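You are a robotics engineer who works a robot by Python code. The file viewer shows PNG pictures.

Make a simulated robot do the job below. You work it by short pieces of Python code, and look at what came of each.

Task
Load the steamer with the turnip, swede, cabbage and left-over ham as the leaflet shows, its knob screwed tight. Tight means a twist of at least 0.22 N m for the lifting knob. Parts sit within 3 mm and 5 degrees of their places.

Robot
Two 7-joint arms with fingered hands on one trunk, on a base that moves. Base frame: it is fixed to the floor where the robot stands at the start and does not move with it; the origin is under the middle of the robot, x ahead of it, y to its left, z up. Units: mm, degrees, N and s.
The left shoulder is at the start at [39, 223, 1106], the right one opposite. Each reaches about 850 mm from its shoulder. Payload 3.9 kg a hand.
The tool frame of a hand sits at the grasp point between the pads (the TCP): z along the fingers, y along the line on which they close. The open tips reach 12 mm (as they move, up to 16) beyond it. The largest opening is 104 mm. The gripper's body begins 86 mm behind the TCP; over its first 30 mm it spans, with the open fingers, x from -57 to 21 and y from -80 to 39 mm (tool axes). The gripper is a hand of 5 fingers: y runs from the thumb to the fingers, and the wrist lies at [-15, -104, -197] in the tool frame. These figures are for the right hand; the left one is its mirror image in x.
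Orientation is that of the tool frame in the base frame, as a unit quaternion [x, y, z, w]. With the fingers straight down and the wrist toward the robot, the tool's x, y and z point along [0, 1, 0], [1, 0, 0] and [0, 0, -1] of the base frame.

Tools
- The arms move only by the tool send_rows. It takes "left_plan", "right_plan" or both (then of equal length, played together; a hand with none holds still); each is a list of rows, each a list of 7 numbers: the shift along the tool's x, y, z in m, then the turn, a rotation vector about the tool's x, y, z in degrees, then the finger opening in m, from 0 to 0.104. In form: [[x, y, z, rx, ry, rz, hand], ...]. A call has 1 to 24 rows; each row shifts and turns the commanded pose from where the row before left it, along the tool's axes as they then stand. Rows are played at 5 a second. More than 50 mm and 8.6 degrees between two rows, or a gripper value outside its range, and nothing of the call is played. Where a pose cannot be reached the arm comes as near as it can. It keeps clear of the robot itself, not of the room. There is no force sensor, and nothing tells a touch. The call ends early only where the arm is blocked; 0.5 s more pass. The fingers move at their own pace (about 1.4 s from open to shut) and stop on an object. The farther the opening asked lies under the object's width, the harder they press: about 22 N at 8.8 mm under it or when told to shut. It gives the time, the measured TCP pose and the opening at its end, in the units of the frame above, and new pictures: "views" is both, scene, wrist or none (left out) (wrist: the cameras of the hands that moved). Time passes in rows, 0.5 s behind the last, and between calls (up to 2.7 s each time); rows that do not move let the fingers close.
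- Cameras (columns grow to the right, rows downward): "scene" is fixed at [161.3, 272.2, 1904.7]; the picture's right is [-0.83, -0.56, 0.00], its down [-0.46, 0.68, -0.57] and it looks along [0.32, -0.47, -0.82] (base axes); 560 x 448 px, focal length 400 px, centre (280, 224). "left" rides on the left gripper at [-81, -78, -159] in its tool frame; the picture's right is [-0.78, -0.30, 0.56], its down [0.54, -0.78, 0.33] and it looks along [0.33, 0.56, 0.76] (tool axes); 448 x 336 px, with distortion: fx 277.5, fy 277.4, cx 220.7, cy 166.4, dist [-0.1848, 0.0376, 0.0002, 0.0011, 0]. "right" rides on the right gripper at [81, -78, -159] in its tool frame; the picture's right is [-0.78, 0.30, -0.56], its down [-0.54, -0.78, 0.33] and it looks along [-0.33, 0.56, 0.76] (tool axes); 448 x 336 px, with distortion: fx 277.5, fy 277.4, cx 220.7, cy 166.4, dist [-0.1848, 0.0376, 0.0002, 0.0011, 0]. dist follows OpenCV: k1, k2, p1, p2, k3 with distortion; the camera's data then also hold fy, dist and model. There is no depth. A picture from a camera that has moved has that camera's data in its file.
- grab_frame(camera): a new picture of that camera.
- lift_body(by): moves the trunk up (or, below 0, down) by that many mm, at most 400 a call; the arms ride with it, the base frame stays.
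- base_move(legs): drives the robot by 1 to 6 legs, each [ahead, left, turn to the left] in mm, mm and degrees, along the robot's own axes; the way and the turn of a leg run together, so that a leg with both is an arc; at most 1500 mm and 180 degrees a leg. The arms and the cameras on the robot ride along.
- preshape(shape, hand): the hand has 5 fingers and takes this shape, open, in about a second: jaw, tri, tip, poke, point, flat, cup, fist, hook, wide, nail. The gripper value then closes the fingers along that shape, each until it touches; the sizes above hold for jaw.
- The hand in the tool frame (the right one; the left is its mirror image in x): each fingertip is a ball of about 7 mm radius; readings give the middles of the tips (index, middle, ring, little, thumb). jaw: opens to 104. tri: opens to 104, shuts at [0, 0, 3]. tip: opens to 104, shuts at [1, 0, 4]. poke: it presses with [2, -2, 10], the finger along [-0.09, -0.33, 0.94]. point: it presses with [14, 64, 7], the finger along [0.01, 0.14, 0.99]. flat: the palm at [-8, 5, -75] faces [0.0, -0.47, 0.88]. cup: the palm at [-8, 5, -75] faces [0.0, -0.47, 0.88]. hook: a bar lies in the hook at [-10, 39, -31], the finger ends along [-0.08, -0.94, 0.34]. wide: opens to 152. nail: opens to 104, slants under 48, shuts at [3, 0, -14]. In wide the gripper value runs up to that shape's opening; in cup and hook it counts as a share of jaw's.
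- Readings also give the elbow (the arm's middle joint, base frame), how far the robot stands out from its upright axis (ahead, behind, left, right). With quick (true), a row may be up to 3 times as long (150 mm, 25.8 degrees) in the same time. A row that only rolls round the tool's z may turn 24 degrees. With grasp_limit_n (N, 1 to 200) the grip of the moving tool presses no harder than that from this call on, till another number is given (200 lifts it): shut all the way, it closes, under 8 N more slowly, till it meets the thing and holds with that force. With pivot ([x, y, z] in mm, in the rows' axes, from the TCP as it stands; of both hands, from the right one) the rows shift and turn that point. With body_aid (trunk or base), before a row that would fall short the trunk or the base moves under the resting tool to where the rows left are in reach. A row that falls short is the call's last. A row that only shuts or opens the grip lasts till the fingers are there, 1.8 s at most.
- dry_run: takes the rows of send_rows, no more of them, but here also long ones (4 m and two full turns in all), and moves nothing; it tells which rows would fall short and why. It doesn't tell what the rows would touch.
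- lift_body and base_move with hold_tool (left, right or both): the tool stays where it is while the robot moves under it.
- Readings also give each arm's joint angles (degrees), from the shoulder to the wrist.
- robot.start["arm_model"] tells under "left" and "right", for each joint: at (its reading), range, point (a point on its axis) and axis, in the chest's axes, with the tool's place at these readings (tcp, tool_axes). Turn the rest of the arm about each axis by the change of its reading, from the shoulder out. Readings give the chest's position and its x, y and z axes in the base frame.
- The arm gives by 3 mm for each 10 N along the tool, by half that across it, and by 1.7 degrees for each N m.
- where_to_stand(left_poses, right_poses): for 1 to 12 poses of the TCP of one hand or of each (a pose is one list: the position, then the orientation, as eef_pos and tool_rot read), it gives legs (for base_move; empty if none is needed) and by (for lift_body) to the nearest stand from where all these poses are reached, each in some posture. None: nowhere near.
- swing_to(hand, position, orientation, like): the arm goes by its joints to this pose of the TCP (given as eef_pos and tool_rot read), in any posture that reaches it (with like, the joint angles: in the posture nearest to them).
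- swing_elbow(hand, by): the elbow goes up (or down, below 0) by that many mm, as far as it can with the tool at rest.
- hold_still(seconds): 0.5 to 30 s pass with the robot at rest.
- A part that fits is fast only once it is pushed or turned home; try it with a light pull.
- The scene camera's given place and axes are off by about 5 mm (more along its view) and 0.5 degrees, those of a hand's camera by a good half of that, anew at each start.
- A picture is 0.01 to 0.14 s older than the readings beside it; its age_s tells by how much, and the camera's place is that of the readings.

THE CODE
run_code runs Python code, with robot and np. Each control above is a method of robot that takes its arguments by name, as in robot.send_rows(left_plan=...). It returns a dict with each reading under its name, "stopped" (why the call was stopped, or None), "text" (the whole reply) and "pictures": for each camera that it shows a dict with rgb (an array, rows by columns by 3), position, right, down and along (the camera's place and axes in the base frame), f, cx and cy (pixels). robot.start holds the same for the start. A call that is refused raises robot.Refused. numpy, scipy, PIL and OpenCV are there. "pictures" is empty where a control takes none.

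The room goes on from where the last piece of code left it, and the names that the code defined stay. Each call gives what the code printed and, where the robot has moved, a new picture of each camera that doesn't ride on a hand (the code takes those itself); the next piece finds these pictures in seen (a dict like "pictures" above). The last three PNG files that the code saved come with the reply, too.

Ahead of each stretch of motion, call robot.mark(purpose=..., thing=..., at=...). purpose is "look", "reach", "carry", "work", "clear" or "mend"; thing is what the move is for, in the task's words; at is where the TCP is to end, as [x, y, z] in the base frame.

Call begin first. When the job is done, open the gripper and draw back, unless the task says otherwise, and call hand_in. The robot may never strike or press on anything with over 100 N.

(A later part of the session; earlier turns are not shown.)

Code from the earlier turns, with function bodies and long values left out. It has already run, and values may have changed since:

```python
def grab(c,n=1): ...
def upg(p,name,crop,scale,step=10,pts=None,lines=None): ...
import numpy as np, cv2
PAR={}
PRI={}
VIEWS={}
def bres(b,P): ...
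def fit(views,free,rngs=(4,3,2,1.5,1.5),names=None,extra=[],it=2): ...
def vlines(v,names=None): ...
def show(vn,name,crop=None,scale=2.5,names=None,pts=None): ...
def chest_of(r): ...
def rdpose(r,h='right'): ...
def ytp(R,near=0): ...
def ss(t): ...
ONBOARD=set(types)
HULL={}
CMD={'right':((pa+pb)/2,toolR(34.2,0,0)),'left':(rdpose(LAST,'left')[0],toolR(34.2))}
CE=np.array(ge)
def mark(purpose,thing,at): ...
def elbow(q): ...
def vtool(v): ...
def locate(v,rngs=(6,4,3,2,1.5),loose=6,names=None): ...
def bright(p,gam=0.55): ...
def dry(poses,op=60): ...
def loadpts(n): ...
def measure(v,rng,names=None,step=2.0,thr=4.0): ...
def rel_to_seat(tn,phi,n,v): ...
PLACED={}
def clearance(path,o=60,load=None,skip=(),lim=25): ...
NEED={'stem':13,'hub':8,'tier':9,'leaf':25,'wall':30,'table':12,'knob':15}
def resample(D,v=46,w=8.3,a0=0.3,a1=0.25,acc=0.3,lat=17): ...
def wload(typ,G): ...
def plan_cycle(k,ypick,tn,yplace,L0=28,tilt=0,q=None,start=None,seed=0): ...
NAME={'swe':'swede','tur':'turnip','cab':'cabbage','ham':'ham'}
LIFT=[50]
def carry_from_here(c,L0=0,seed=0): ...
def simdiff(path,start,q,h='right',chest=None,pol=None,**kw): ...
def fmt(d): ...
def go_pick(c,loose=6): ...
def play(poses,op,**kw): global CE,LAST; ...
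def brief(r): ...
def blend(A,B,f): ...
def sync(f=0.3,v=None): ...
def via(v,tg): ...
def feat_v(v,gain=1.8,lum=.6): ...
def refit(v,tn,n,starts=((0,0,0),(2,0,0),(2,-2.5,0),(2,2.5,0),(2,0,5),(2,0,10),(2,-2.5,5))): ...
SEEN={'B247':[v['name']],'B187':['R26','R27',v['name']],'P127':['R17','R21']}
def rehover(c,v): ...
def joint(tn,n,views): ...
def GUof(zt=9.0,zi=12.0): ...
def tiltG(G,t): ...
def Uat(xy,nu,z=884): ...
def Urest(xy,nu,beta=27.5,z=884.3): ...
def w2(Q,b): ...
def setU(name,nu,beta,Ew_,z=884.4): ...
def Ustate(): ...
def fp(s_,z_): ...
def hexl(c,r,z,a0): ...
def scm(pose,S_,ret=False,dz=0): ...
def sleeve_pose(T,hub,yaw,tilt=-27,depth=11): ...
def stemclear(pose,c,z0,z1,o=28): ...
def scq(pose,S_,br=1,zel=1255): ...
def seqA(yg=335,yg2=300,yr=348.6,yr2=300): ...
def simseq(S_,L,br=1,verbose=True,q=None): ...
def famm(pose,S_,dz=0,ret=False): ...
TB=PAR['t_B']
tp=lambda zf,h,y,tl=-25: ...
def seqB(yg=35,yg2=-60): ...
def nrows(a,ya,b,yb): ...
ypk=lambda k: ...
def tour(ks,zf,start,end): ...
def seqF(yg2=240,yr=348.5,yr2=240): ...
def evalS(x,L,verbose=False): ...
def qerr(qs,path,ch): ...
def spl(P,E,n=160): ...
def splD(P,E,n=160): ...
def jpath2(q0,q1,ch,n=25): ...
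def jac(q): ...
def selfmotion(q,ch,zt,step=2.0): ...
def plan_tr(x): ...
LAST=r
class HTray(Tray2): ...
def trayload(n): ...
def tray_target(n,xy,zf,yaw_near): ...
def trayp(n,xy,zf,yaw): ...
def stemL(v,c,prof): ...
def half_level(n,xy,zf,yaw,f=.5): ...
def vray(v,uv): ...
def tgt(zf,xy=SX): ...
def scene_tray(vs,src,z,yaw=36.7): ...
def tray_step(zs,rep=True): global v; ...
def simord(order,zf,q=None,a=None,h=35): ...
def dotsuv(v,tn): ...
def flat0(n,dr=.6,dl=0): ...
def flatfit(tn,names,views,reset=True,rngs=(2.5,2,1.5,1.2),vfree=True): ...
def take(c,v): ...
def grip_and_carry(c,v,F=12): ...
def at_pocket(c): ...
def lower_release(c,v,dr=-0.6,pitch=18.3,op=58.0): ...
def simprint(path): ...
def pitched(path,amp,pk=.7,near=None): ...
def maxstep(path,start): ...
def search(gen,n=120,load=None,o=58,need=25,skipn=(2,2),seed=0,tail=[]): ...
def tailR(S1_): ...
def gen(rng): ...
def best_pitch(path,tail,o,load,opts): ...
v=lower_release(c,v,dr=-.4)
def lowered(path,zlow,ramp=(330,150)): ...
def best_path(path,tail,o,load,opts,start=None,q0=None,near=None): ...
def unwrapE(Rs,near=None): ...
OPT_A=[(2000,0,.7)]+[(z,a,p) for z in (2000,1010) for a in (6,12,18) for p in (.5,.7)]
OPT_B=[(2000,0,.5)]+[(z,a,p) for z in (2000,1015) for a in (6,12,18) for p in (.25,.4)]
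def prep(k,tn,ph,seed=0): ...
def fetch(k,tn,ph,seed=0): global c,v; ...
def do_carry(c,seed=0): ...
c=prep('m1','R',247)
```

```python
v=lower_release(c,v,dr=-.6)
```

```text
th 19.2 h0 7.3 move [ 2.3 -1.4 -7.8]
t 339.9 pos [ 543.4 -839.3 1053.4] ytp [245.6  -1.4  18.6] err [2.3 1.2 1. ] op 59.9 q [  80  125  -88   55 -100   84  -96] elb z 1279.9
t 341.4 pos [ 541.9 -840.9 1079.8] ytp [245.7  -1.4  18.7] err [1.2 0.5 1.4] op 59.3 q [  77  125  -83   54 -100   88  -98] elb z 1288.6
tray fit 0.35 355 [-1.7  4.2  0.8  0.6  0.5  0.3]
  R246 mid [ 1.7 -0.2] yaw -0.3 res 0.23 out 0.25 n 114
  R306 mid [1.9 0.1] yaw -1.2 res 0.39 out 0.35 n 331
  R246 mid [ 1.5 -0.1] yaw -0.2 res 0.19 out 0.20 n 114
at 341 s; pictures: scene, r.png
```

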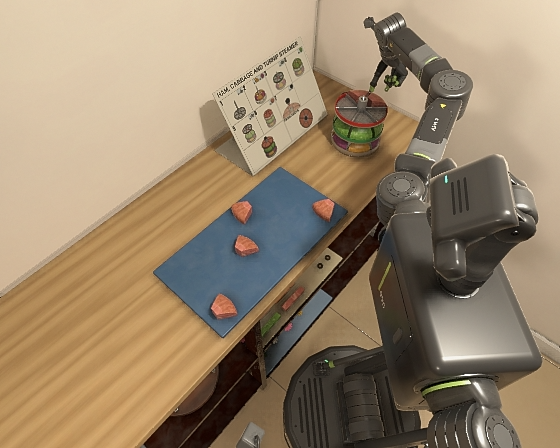

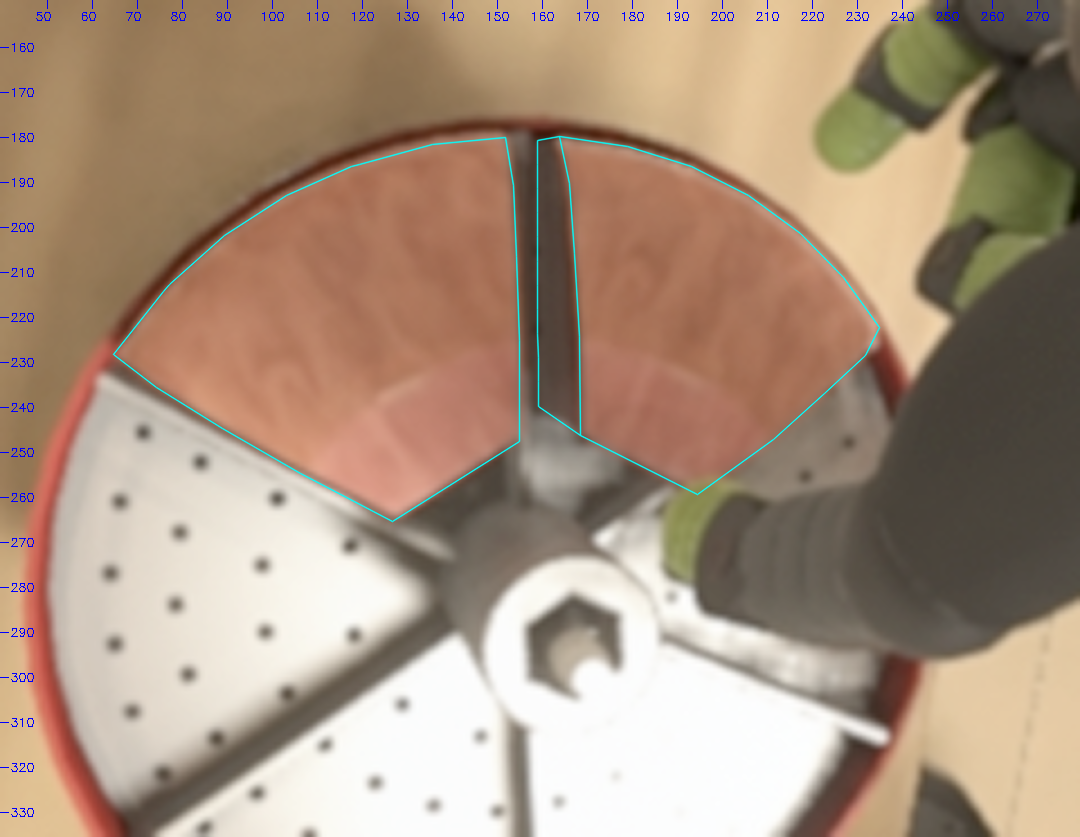

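```python
def freefit(n):
    w=PAR['w_'+n].copy(); pr=PRI['w_'+n]; PRI['w_'+n]=(w.copy(),np.array([2,2,3,2,3,3.])); o=fit(sorted(set(SEEN[n])),['w_'+n],names=[n],rngs=(3,2,1.5,1.2)); r_=rel_to_seat(PLACED[n][0],PLACED[n][1],n,None); print(n,'free: mid',r_[3],'yaw,tip,roll',r_[5],round(o[1],2),o[2]); PAR['w_'+n]=w; PRI['w_'+n]=pr
freefit('R306'); freefit('R246')
fetch('m3','R',187)
```

```text
R306 free: mid [ 3.5 -1.2  0.5] yaw,tip,roll [ 0.4 -3.3 -2.8] 0.26 252
R246 free: mid [ 3.  -0.7  0.7] yaw,tip,roll [ 1.6 -2.4 -1.4] 0.21 75
m3 reach 19 len 705 {}
 rows 20 err 30.1 margin 0 (J6,row 13) end 11 maxdq 69 q [  86.   52. -110.  102.  -96.  104.    3.] elbow [ 574. -355. 1227.] arm {} {}
  carry 19 len 672 {}
 rows 19 err 0.0 margin 1 (J6,row 6) end 8 maxdq 18 q [ 84. 128. -85.  65. -96. 107. -33.] elbow [ 273. -622. 1272.] arm {} {}
score 14 z<1010 pitch +12@0.70 sim err 0.0 dq 12 19 [ 80.  55. -96. 104. -98. 113.   2.] {('hand', 'm3'): (6.3, 18)}
score 13 z<2000 pitch +0@0.50 sim err 0.0 dq 9 19 [ 86. 128. -85.  65. -99. 109. -34.] {('hand', 'hub'): (10.8, 18), ('load', 'tier'): (6.8, 18), ('load', 'R246'): (10.4, 18)}
DRY: every row is in reach
t 345.6 pos [ 608.2 -175.7  943. ] ytp [266.8  -0.1   0.8] err [ 4.   1.  -1.9] op 63.2 q [  85   54 -102  104  -96  111    2] elb z 1229.0
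R109 board fit 0.23 340 view-cmd [ 3.1  1.  -1.6] view-cam [ 1.   0.3 -0.2] piece moved [-0.  -0.  -0.5] 0.27 155
t 348.5 pos [ 602.8 -178.   912.8] ytp [266.2  -0.2   1.5] err [ 0.8 -0.7 -0.7] op 47.5 q [  84   53 -107  102  -97  105    4] elb z 1224.0
gripped [-0.2  0.3  1.2] 0.14 [-1.2 -0.5 -0.1 -0.1  0.1 -0. ] [[87.4, -0.7, 10.1], [24.9, 0.5, 12.1]]
carry 19 {}
 rows 19 err 0.0 margin 0 (J6,row 8) end 6 maxdq 10 q [ 87. 128. -85.  64. -99. 109. -33.] elbow [ 274. -620. 1264.] arm {} {}
score 13 z<1015 pitch +6@0.25 sim err 0.0 dq 9 19 [  88.  128.  -85.   64. -100.  110.  -33.] {('hand', 'hub'): (11.1, 18), ('load', 'tier'): (6.8, 18), ('load', 'R246'): (10.2, 18)}
DRY: every row is in reach
t 353.5 pos [ 501.9 -789.1 1057.5] ytp [185.1   0.3  18.4] err [ 0.2 -2.  -2.1] op 47.2 q [ 70 129 -90  65 -82  98 -32] elb z 1316.8
R111 tray fit 0.38 400 view corr [ 1.4  4.5  1.7  0.9 -0.7  0.4] held [-0.5 -0.7 -0.2 -2.   2.1 -0.4] 0.37 98
('heel', array([ 1.3, -2.1, 12.1]), 'mid', array([ 2.8, -1.9, 21. ]), 'yaw,tip,roll', array([-0.3, 18.5, -1. ])) [[88.4, -0.9, 10.9], [26.1, 0.2, 11.4]]
at 353 s; pictures: scene, r0.png, r.png
```

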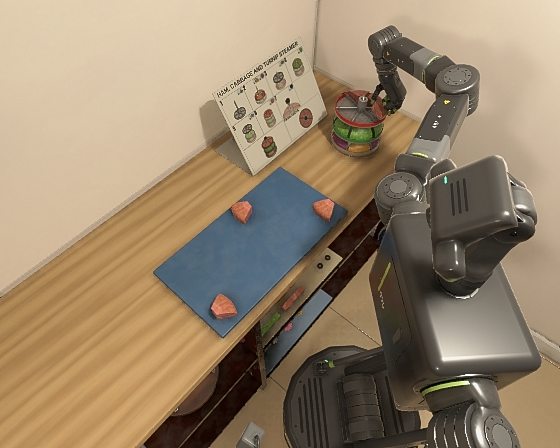

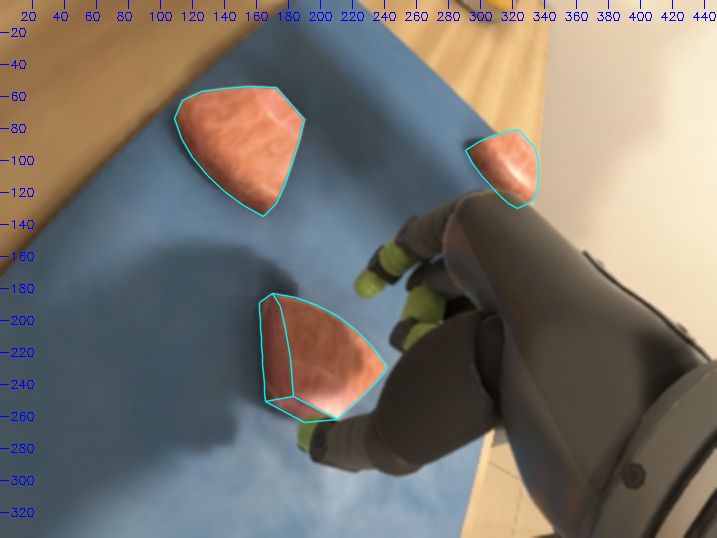

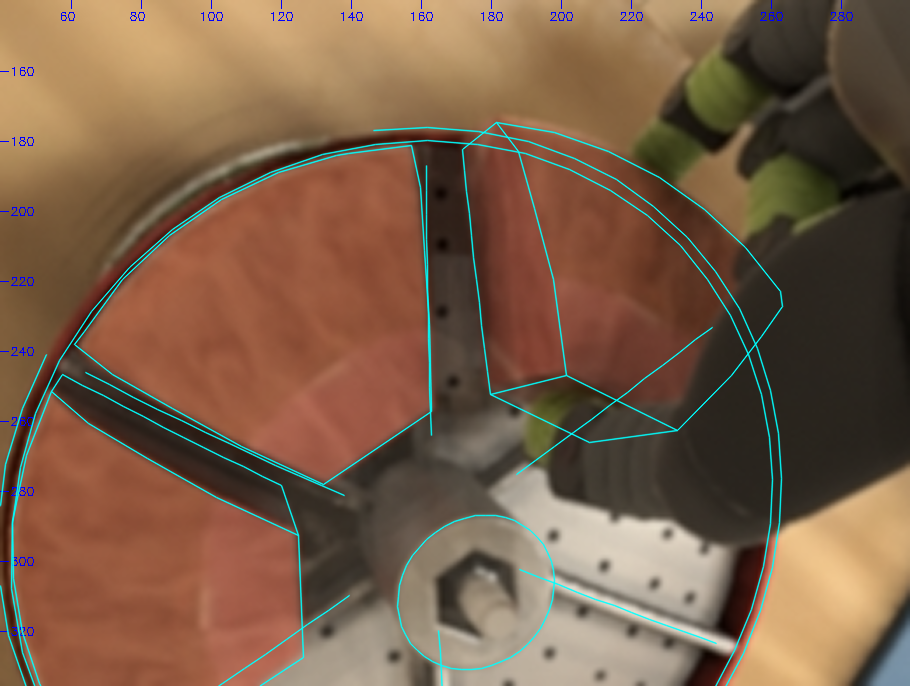

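```python
v=lower_release(c,v,dr=-1.0)
```

```text
th 18.8 h0 8.5 move [ 2.4 -1.4 -3.5]
t 355.5 pos [ 503.1 -789.2 1054.1] ytp [185.1  -0.4  18.9] err [-0.7 -0.4 -1.3] op 59.1 q [ 70 129 -90  65 -82  97 -32] elb z 1312.8
t 356.7 pos [ 500.6 -789.7 1081.7] ytp [185.1  -0.4  18.9] err [-2.2 -0.8  0.3] op 58.6 q [ 69 130 -86  65 -82 100 -32] elb z 1323.7
tray fit 0.31 433 [ 2.8  5.5  1.4  1.3 -0.7  0.8]
  R186 mid [1.6 1.5] yaw -0.0 res 0.16 out 0.24 n 80
  R306 mid [ 2.2 -0.5] yaw -0.4 res 0.25 out 0.20 n 523
  R246 mid [ 1.6 -0.3] yaw 0.4 res 0.18 out 0.10 n 324
  R186 mid [1.6 1.5] yaw -0.1 res 0.16 out 0.24 n 80
at 357 s; pictures: scene, r.png
```

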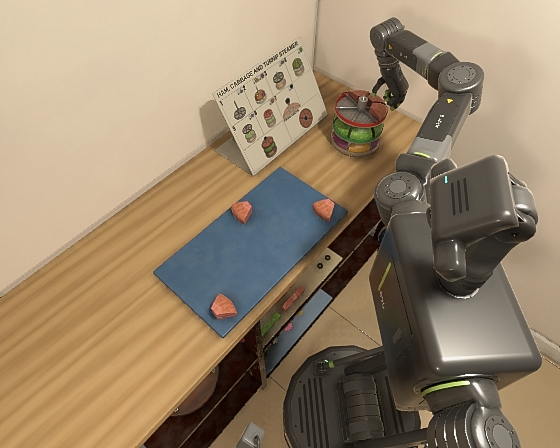

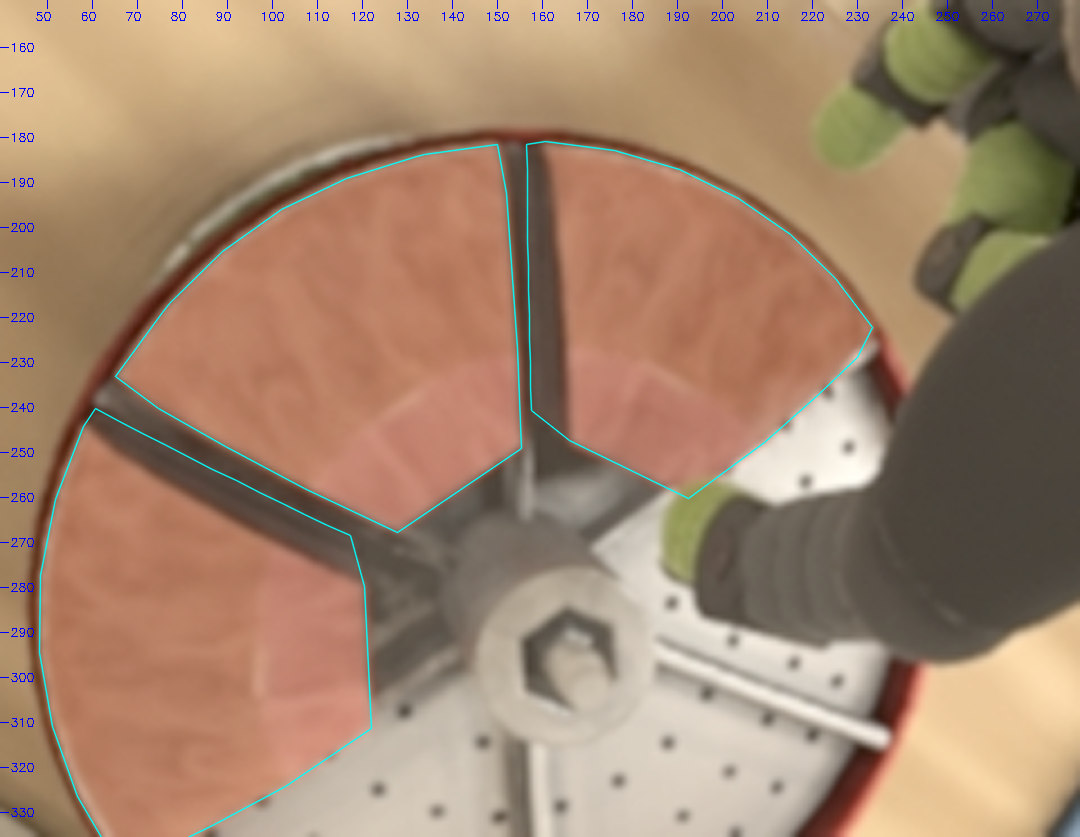

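```python
fetch('n1','R',127)
```

```text
n1 reach 22 len 825 {}
 rows 23 err 0.0 margin 0 (J6,row 16) end 5 maxdq 12 q [ 79.  21. -98.  78. -86. 110.  20.] elbow [ 554. -183. 1189.] arm {} {}
  carry 22 len 796 {}
 rows 22 err 0.0 margin 0 (J6,row 13) end 5 maxdq 10 q [ 88. 126. -84.  66. -80. 110.  35.] elbow [ 289. -622. 1260.] arm {} {}
score 13 z<1010 pitch +6@0.70 sim err 0.0 dq 11 22 [ 81.  22. -95.  80. -84. 113.  21.] {('hand', 'n1'): (6.3, 21)}
score 12 z<2000 pitch +0@0.50 sim err 0.0 dq 10 22 [ 88. 126. -84.  66. -80. 110.  35.] {('hand', 'hub'): (10.3, 21), ('load', 'tier'): (6.8, 21), ('load', 'R186'): (12.0, 21)}
DRY: every row is in reach
t 361.6 pos [534.7  12.3 942. ] ytp [257.3  -0.1   1.2] err [ 2.1  3.9 -2.9] op 61.9 q [  92   19 -113   80  -72  102   19] elb z 1250.9
R113 board fit 0.17 161 view-cmd [ 2.2  4.3 -0.5] view-cam [1.4 0.4 1.5] piece moved [-0.  -0.   0.1] 0.17 160
t 364.8 pos [530.    2.7 911.2] ytp [257.8  -0.    1. ] err [-0.7 -2.5 -1.5] op 47.4 q [  89   20 -114   80  -74   99   19] elb z 1236.2
gripped [-0.2 -0.6  0.4] 0.14 [-0.9  2.1 -1.8  0.   0.1  0.1] [[88.1, -1.0, 9.7], [24.8, -1.0, 11.6]]
carry 22 {}
 rows 22 err 0.0 margin 0 (J6,row 16) end 5 maxdq 18 q [ 89. 125. -85.  65. -80. 110.  34.] elbow [ 292. -617. 1260.] arm {} {}
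score 13 z<1015 pitch +6@0.25 sim err 0.0 dq 11 22 [ 90. 125. -85.  65. -81. 110.  34.] {('hand', 'hub'): (10.5, 21), ('load', 'tier'): (6.8, 21), ('load', 'R186'): (11.7, 21)}
DRY: every row is in reach
t 370.3 pos [ 527.4 -726.8 1058.9] ytp [126.4   0.2  17.8] err [-1.4 -0.3 -0.6] op 47.0 q [ 69 127 -87  66 -63  98  31] elb z 1317.5
R115 tray fit 0.28 421 view corr [ 3.5  2.2  2.3  0.3 -1.4 -0.3] held [-0.   0.4 -0.5 -1.6  1.7  0.2] 0.3 114
('heel', array([ 2.8,  1.7, 12.4]), 'mid', array([ 4.4,  1.3, 21.5]), 'yaw,tip,roll', array([ 0.9, 19.2, -0.4])) [[88.6, -1.1, 11.1], [25.2, -0.9, 11.2]]
at 370 s; pictures: scene, r0.png, r.png
```

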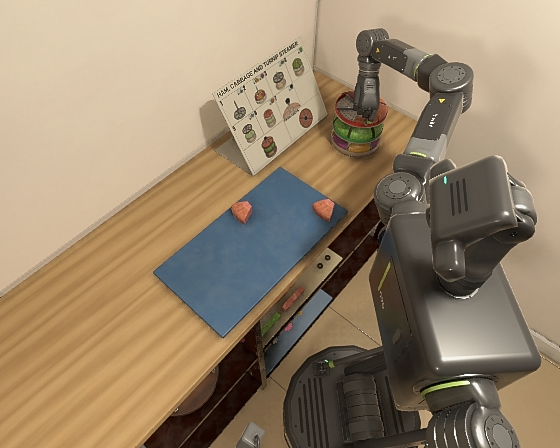

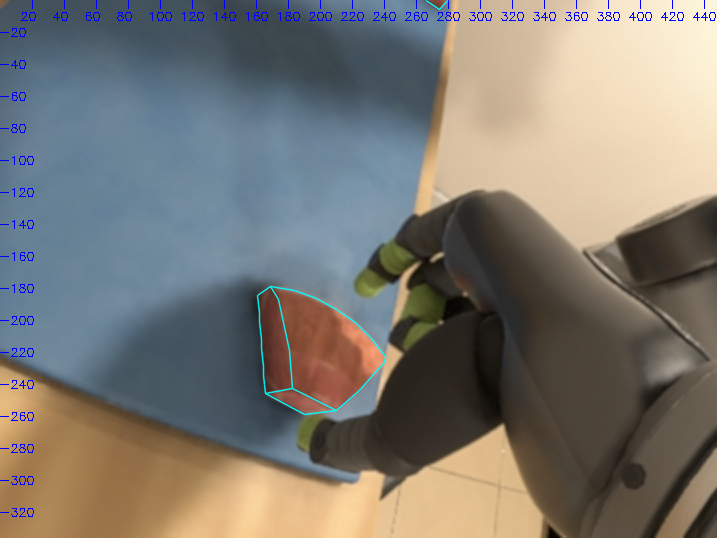

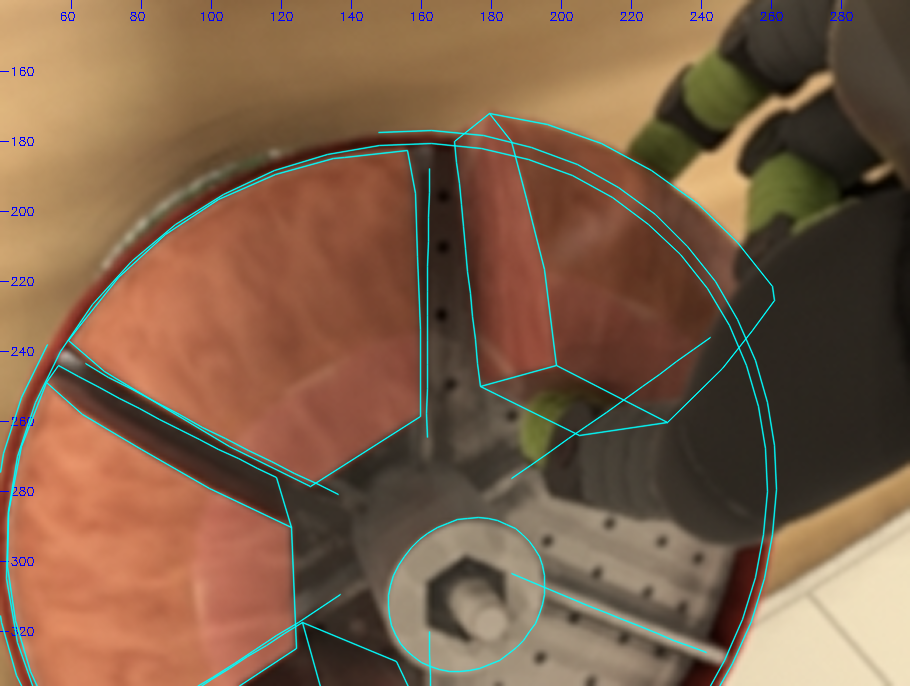

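```python
v=lower_release(c,v,dr=-1.0)
```

```text
th 19.1 h0 8.4 move [ 3.5 -2.2 -4. ]
t 372.4 pos [ 531.7 -729.9 1054. ] ytp [125.2  -0.3  17.5] err [ 0.1 -1.4 -1.2] op 59.0 q [ 69 126 -87  64 -63  99  32] elb z 1309.4
t 373.7 pos [ 531.8 -728.9 1081.3] ytp [125.2  -0.3  17.5] err [ 0.8 -1.2  0.1] op 58.8 q [ 67 126 -83  64 -62 102  32] elb z 1320.5
tray fit 0.33 459 [-2.5  1.   1.7  0.3  0.3 -0.3]
  R126 mid [1.  0.3] yaw -0.7 res 0.20 out 0.14 n 114
  R306 mid [ 2.2 -0.7] yaw -0.3 res 0.29 out 0.19 n 563
  R246 mid [ 1.8 -0.6] yaw 0.7 res 0.21 out 0.08 n 524
  R186 mid [1.8 1.1] yaw 0.2 res 0.19 out 0.16 n 283
  R126 mid [1.2 0.4] yaw -0.9 res 0.16 out 0.15 n 114
at 374 s; pictures: scene, r.png
```

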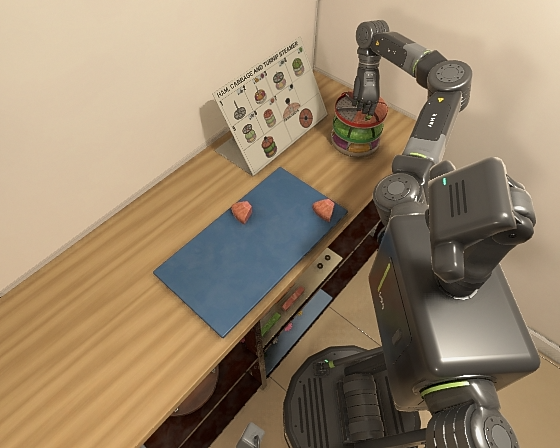

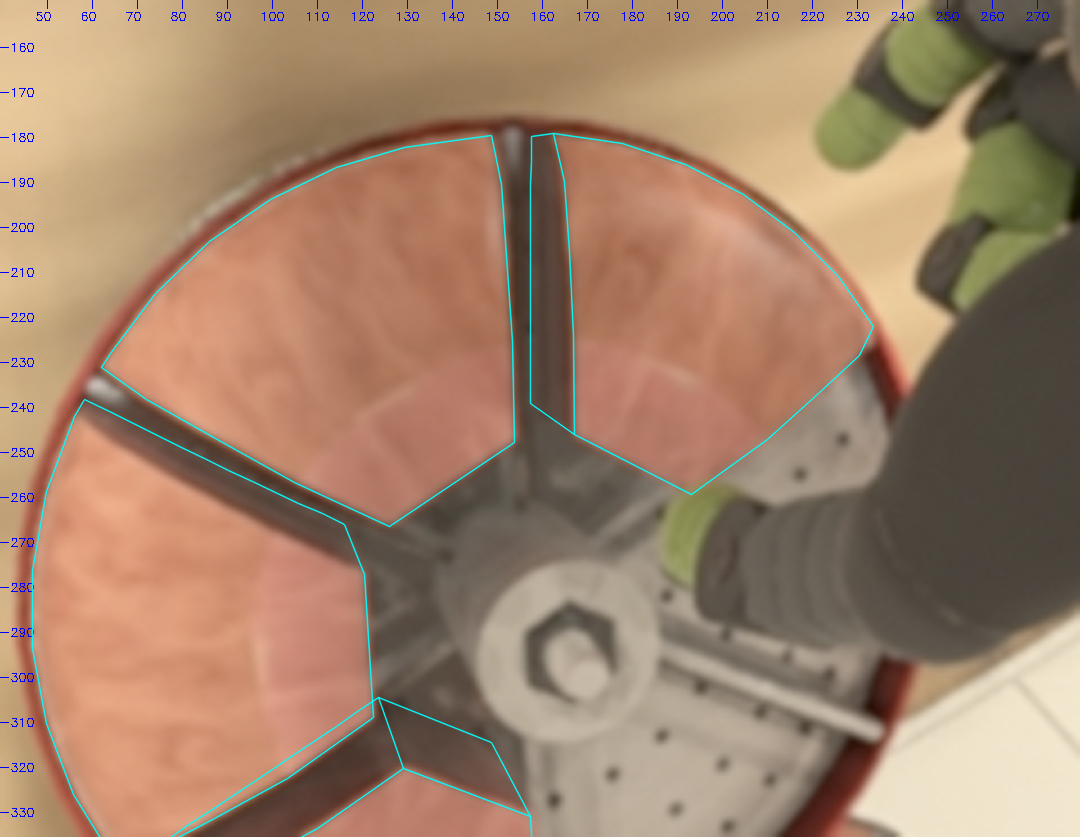

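```python
fetch('n6','R',67)
```

```text
n6 reach 12 len 360 {('hand', 'stem'): (15.5, 0)}
 rows 13 err 0.0 margin 8 (J2,row 7) end 14 maxdq 12 q [  78.  133. -116.  120.  -56.   41.   98.] elbow [ 244. -621. 1285.] arm {} {}
  carry 14 len 394 {}
 rows 14 err 0.0 margin 8 (J2,row 4) end 27 maxdq 10 q [ 65. 120. -86.  55. -50.  84.  84.] elbow [ 332. -607. 1313.] arm {} {}
score 12 z<2000 pitch +0@0.70 sim err 0.0 dq 12 12 [  75.  136. -109.  122.  -55.   45.  100.] {('hand', 'n6'): (6.3, 11)}
score 12 z<2000 pitch +0@0.50 sim err 0.0 dq 10 14 [ 65. 120. -86.  55. -50.  84.  84.] {('hand', 'hub'): (10.2, 13), ('load', 'tier'): (6.8, 13), ('load', 'R126'): (10.3, 13)}
DRY: every row is in reach
t 377.1 pos [ 484.3 -429.   944.3] ytp [77.5 -0.2  1.5] err [ 1.1 -0.9 -0.6] op 62.2 q [  70  135 -108  123  -51   42   98] elb z 1317.5
R117 board fit 0.16 142 view-cmd [-0.6  2.1  0.8] view-cam [-0.   0.3  1. ] piece moved [-0. -0. -0.] 0.16 142
t 379.8 pos [ 484.7 -430.4  909.9] ytp [77.1  0.2  0.4] err [ 0.6 -0.7 -2.1] op 47.6 q [  74  132 -115  119  -50   38   93] elb z 1295.0
gripped [ 0.6 -0.5  0.7] 0.19 [ 3.7 -2.8 -0.3 -0.2 -0.3 -0.3] [[87.2, -0.7, 10.6], [23.7, 0.3, 12.8]]
carry 13 {}
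 rows 13 err 0.0 margin 9 (J2,row 4) end 27 maxdq 10 q [ 61. 120. -87.  55. -46.  82.  83.] elbow [ 335. -604. 1323.] arm {} {}
score 12 z<2000 pitch +0@0.50 sim err 0.0 dq 10 13 [ 61. 120. -87.  55. -46.  82.  83.] {('hand', 'hub'): (9.1, 12), ('load', 'tier'): (6.8, 12), ('load', 'R126'): (10.0, 12)}
DRY: every row is in reach
t 383.4 pos [ 591.7 -723.8 1063.1] ytp [65.8  0.2 17.6] err [-1.1 -2.1  2. ] op 47.5 q [ 61 120 -87  55 -46  82  83] elb z 1324.9
R119 tray fit 0.33 371 view corr [-2.9  0.1  3.5 -0.2 -0.3 -0.3] held [-0.1  0.1 -0.4 -2.2  0.8 -0.2] 0.23 120
('heel', array([-1.5,  0.7, 15.3]), 'mid', array([-0.1,  0.7, 23.9]), 'yaw,tip,roll', array([-0. , 18. , -2.2])) [[87.5, -0.2, 11.5], [23.9, 0.6, 12.8]]
at 383 s; pictures: scene, r0.png, r.png
```

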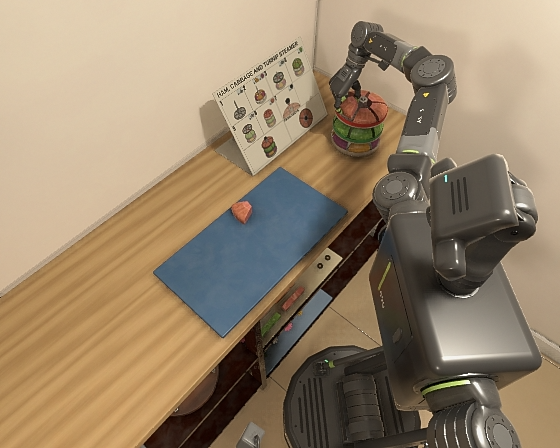

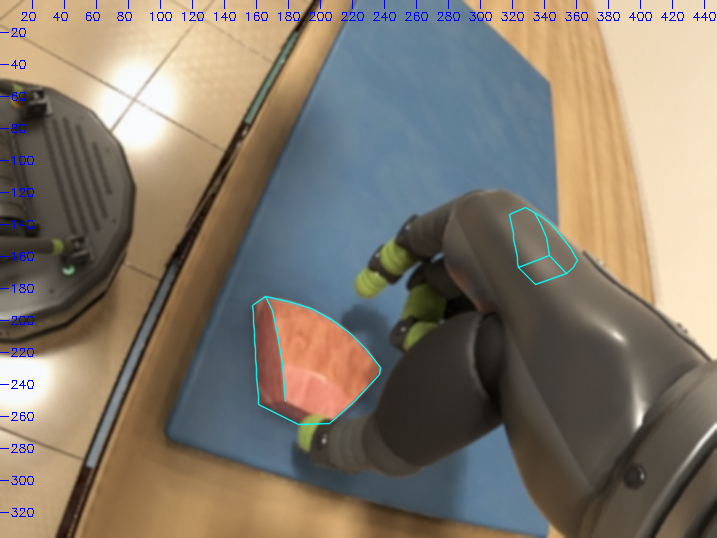

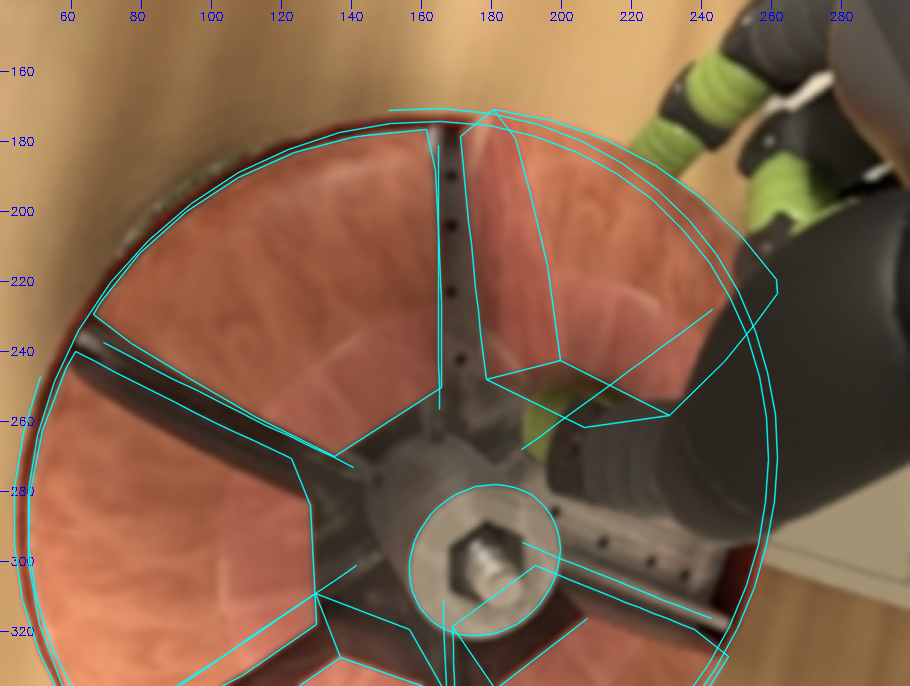

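```python
v=lower_release(c,v,dr=-1.0)
```

```text
th 18.2 h0 8.4 move [ 1.4  0.  -6.9]
t 385.5 pos [ 594.2 -722.7 1055.2] ytp [65.1 -1.6 17.9] err [ 0.3 -0.5  0.3] op 59.1 q [ 61 119 -88  53 -46  83  83] elb z 1317.9
t 386.7 pos [ 593.7 -722.3 1080.8] ytp [65.1 -1.6 17.9] err [-0.6 -1.1 -0.1] op 59.0 q [ 58 119 -83  52 -46  86  84] elb z 1327.8
tray fit 0.63 315 [-3.5 -0.5  3.1 -0.6  0.4  0.7]
  R66 mid [ 1.7 -1.8] yaw -0.2 res 0.10 out 0.15 n 113
  R306 mid [ 2.1 -0.7] yaw -0.2 res 0.31 out 0.21 n 616
  R246 mid [ 1.8 -0.7] yaw 0.6 res 0.24 out 0.12 n 579
  R186 mid [1.9 0.9] yaw 0.5 res 0.20 out 0.14 n 435
  R126 mid [1.4 0.3] yaw -0.6 res 0.22 out 0.26 n 297
  R66 mid [ 1.9 -1.6] yaw -0.2 res 0.12 out 0.16 n 113
at 387 s; pictures: scene, r.png
```

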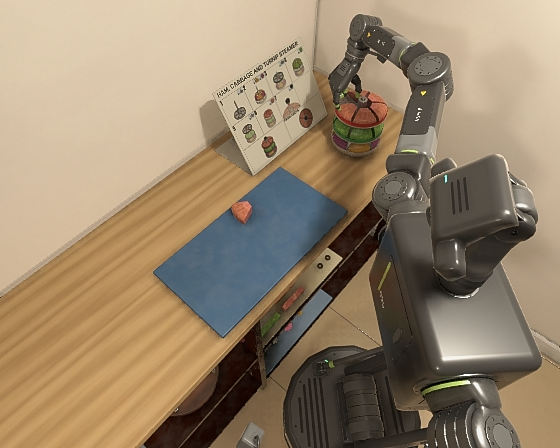

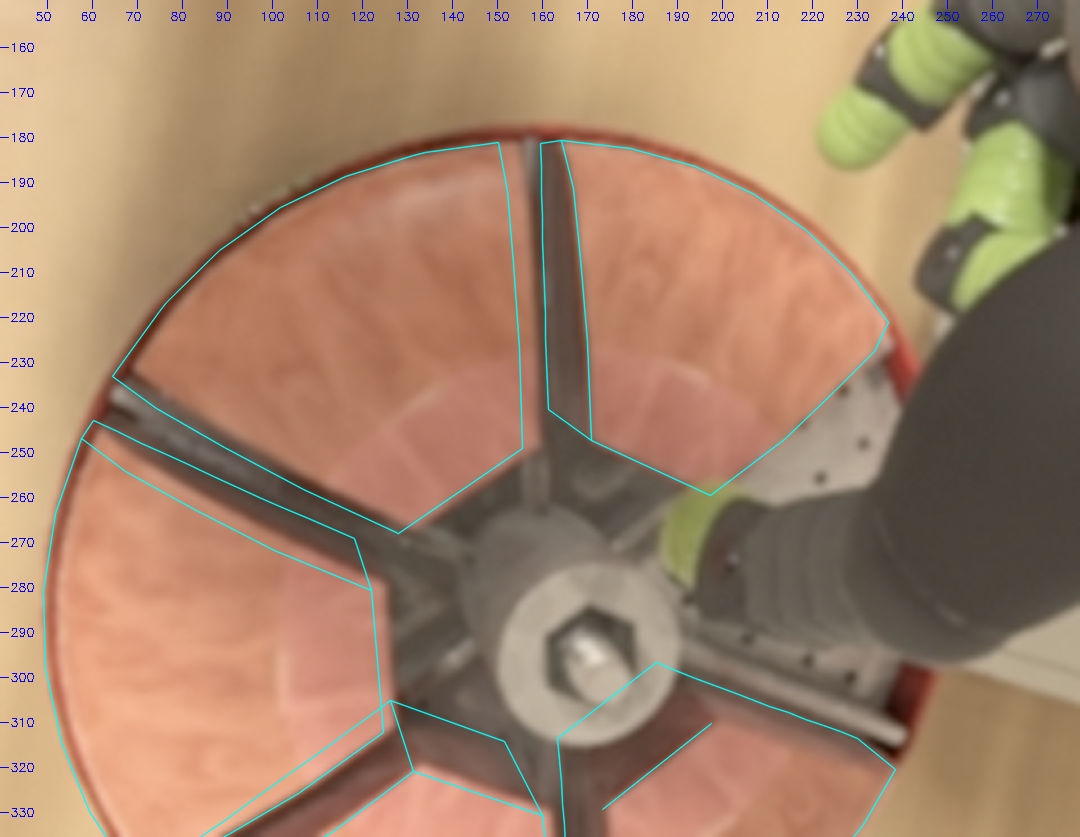

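```python
def relocate(v,names,loose=4):
    k='v_'+v['name']; out=[]
    for dx,dy in ((0,0),(-4,0),(4,0),(0,-4),(0,4),(-4,-4),(4,4),(-4,4),(4,-4),(-7,0),(7,0)):
        PAR[k]=np.array([dx,dy,0,0,0,0.]); o=locate(v,names=names,rngs=(4,3,2,1.5),loose=loose); inl=sum((np.abs(bres(b_,PAR))<.6).sum() for b_ in measure(v,1.2,names)); out.append((inl,PAR[k].copy(),o[1]))
    out.sort(key=lambda x:-x[0]); PAR[k]=out[0][1]; print([(o[0],o[1].round(1).tolist(),round(o[2],2)) for o in out[:3]]); return out[0]
oth=[p for p in PLACED if p!='R66']; relocate(v,['R']+oth); flatfit('R',['R66'],[v['name']],vfree=False,rngs=(3,2,1.5,1.2))
flatfit('R',list(PLACED),sorted({k for p in PLACED for k in SEEN[p]}),reset=False,rngs=(1.5,1.2)); print(PAR['v_'+v['name']])
upg(bright(v['p'],.7),'r.png',(40,150,280,336),4.5,lines=vlines(v,list(PLACED)),pts=dotsuv(v,'R'))
```

```text
[(np.int64(309), [-7.8, -1.6, -0.1, -0.4, 0.7, -0.4], np.float64(0.25)), (np.int64(308), [-7.8, -1.6, -0.1, -0.4, 0.7, -0.4], np.float64(0.25)), (np.int64(230), [-6.5, -3.9, 4.0, -1.3, 0.0, -0.9], np.float64(0.53))]
  R66 mid [1.5 0.9] yaw 1.0 res 0.32 out 0.08 n 111
  R306 mid [ 2.1 -0.7] yaw -0.2 res 0.31 out 0.21 n 605
  R246 mid [ 1.7 -0.7] yaw 0.6 res 0.24 out 0.10 n 577
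  R186 mid [2.  0.8] yaw 0.5 res 0.18 out 0.09 n 438
  R126 mid [1.5 0.1] yaw -0.6 res 0.16 out 0.08 n 306
  R66 mid [1.4 1. ] yaw 0.8 res 0.21 out 0.11 n 111
[-7.1 -3.1  0.9 -0.8  0.5 -0.4]
at 387 s; pictures: r.png
```

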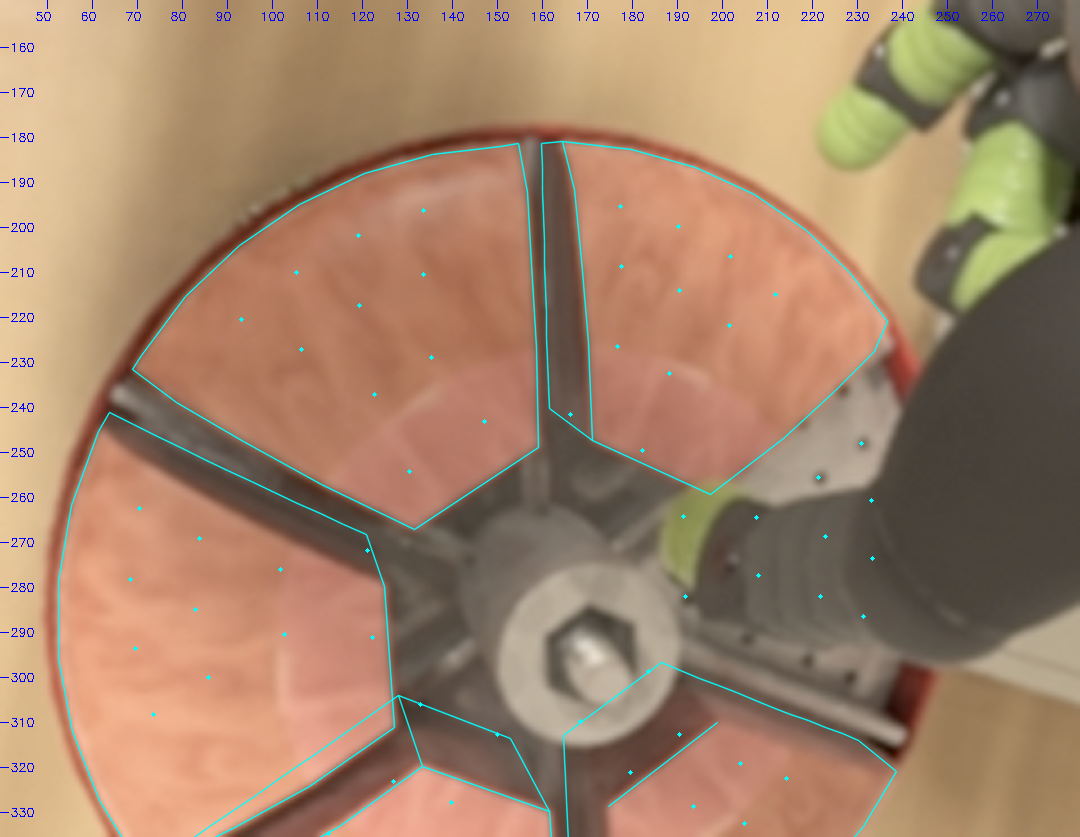

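```python
ps=grab('scene',6); a=VIEWS['S21']['p']['rgb'].astype(np.float32).mean(2); b=ps['rgb'].astype(np.float32).mean(2)
def shift(a,b,box):
    x0,y0,x1,y1=box; W=np.eye(2,3,dtype=np.float32); m=np.zeros(a.shape,np.uint8); m[y0:y1,x0:x1]=1
    return cv2.findTransformECC(a,b,W,cv2.MOTION_TRANSLATION,(3,100,1e-5),m,1)[1][:,2].round(2).tolist()
print('base',shift(a,b,(328,140,383,160)),'green',shift(a,b,(330,126,386,143)),'leaflet',shift(a,b,(230,70,300,150)))
upg(ps,'s.png',(315,75,400,165),10); print(vtool(v)[0]-rdpose(LAST)[0])
```

```text
base [-1.1299999952316284, 0.029999999329447746] green [-0.05000000074505806, 0.05999999865889549] leaflet [0.0, 0.0]
[-3.1  1.9 -2.3]
at 387 s; pictures: s.png
```

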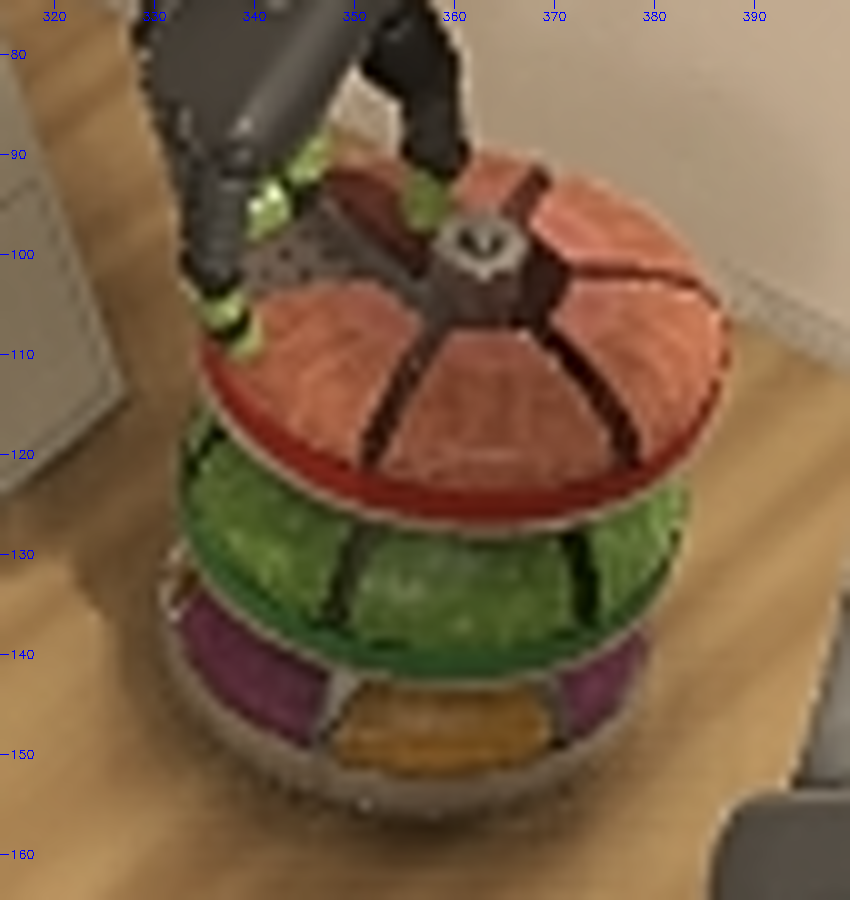

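```python
import inspect
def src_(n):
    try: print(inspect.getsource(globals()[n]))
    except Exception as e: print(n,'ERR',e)
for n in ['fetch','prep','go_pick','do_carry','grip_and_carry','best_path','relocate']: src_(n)
```

```text
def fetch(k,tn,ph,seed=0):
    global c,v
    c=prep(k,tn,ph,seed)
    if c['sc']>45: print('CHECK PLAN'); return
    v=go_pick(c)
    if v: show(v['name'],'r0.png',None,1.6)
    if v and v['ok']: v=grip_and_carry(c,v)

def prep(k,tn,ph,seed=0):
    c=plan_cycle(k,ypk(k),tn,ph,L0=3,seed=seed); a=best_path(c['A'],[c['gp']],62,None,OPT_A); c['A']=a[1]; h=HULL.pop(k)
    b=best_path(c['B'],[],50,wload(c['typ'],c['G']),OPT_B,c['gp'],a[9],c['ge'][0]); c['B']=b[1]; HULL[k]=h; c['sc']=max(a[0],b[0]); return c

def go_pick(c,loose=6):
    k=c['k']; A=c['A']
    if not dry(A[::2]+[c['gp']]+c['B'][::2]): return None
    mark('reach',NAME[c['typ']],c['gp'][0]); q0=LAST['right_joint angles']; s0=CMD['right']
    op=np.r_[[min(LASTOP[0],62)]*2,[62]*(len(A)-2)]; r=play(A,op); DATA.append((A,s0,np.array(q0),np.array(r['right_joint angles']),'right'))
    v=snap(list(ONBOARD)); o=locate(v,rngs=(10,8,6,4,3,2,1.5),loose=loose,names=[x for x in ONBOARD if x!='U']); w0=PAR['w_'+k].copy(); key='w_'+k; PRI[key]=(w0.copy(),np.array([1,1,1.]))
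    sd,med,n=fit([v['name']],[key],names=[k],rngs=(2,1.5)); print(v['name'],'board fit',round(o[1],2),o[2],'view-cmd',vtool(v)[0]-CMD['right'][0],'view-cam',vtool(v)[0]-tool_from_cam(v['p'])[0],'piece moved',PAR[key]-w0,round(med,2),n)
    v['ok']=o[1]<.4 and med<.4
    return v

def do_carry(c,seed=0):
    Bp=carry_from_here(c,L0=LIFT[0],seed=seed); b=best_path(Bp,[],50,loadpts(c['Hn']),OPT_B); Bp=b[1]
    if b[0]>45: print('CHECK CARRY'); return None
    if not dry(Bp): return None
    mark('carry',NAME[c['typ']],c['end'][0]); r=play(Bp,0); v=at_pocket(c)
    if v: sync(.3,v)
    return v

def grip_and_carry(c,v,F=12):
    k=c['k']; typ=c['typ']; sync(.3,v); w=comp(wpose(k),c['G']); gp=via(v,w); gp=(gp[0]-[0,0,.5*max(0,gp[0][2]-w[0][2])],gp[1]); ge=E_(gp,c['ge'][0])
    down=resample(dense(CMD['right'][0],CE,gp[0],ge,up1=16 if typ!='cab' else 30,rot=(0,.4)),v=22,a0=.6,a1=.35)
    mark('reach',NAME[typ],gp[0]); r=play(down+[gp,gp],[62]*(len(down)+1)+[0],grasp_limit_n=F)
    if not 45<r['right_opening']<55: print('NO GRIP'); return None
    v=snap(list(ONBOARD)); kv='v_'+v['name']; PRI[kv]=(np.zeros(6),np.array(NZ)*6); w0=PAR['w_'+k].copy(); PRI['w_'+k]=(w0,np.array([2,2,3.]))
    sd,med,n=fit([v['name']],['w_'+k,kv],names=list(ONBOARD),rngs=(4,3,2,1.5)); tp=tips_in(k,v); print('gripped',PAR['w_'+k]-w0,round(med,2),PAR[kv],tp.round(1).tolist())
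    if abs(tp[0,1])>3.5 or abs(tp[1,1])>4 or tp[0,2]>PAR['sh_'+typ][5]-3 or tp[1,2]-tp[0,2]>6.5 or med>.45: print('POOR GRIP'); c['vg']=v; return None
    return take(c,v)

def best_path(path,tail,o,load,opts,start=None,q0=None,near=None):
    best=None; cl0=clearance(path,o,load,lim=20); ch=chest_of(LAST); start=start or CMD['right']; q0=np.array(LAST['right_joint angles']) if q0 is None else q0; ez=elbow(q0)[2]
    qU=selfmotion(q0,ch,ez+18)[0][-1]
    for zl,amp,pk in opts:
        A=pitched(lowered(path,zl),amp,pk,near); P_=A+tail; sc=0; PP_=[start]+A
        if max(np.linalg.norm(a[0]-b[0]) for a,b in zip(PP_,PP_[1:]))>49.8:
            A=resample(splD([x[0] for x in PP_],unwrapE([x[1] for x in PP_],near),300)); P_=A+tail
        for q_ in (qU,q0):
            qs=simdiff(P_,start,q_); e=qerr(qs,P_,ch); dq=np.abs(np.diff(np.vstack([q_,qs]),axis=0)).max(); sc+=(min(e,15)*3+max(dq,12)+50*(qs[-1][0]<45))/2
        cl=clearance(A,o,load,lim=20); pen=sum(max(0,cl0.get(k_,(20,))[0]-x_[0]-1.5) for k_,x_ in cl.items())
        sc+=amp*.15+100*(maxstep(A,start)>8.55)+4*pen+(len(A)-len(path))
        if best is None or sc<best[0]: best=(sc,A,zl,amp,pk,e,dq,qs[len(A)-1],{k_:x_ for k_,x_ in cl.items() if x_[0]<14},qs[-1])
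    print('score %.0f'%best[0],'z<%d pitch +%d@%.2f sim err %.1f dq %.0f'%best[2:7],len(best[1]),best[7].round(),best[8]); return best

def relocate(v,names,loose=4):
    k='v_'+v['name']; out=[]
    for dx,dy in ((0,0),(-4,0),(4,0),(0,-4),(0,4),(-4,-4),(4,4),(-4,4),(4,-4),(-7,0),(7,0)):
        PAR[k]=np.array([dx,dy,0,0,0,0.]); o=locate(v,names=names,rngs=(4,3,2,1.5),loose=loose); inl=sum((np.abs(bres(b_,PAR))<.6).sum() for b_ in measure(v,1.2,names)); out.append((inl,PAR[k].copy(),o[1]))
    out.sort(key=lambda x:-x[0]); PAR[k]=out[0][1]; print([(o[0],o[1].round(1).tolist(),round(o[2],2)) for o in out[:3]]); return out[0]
at 387 s; pictures: none, as the robot has not moved
```

```python
print(ONBOARD, PAR['w_f4b'])
fetch('f4b','R',7)
```

```text
{'f4b'} [ 686.7 -277.1   71.2]
f4b reach 15 len 493 {}
 rows 16 err 0.0 margin 24 (J2,row 3) end 39 maxdq 9 q [ 47.  92. -74.  97. -63.  33. 133.] elbow [ 464. -545. 1252.] arm {} {}
  carry 17 len 563 {}
 rows 17 err 0.0 margin 21 (J2,row 10) end 33 maxdq 10 q [ 54. 114. -91.  41. -40.  67. 131.] elbow [ 370. -593. 1322.] arm {} {}
score 37 z<2000 pitch +0@0.70 sim err 0.0 dq 9 15 [ 48.  95. -71.  99. -64.  37. 136.] {('hand', 'f4b'): (6.3, 14)}
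score 37 z<2000 pitch +0@0.50 sim err 0.0 dq 10 17 [ 54. 114. -91.  41. -40.  67. 131.] {('hand', 'hub'): (10.5, 16), ('load', 'tier'): (6.8, 16), ('load', 'R306'): (11.7, 16), ('load', 'R66'): (12.1, 16)}
DRY: every row is in reach
t 390.3 pos [ 688.8 -273.5  943.1] ytp [71.4  0.1  1.5] err [ 0.6 -0.8 -1.8] op 62.9 q [ 44  95 -67 100 -65  38 137] elb z 1261.2
R121 board fit 0.13 141 view-cmd [-1.   2.1 -0.9] view-cam [-0.7  1.1  1.6] piece moved [-0.  -0.  -0.1] 0.13 141
t 393.5 pos [ 689.7 -275.3  911.9] ytp [70.5 -0.1  0.7] err [ 0.4 -0.9 -1.1] op 47.5 q [ 42  93 -70  98 -62  33 133] elb z 1250.8
gripped [-0.3 -0.2 -0. ] 0.14 [ 2.4 -1.3 -0.9 -0.2 -0.6  0.1] [[87.8, -1.0, 11.4], [24.4, -0.7, 13.7]]
carry 17 {}
 rows 17 err 0.0 margin 21 (J2,row 10) end 33 maxdq 10 q [ 51. 114. -91.  39. -36.  67. 130.] elbow [ 374. -589. 1321.] arm {} {}
score 37 z<2000 pitch +0@0.50 sim err 0.0 dq 10 17 [ 51. 114. -91.  39. -36.  67. 130.] {('hand', 'hub'): (10.0, 16), ('load', 'tier'): (6.8, 16), ('load', 'R306'): (11.4, 15), ('load', 'R66'): (11.8, 16)}
DRY: every row is in reach
t 397.9 pos [ 628.7 -774.5 1060.1] ytp [ 5.9 -0.3 18.2] err [-1.9 -1.1 -0.8] op 47.6 q [ 52 115 -91  41 -38  67 131] elb z 1324.2
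R123 tray fit 0.27 358 view corr [-6.8 -0.1  1.4  0.   0.8 -0.5] held [ 0.  -0.5  0.2  2.2  0.6  0.6] 0.23 126
('heel', array([-2.3,  1.2, 14.6]), 'mid', array([-1. ,  0.8, 22.9]), 'yaw,tip,roll', array([ 0.8, 17.4,  1.5])) [[87.9, -1.4, 11.7], [24.5, -0.3, 13.2]]
at 398 s; pictures: scene, r0.png, r.png
```

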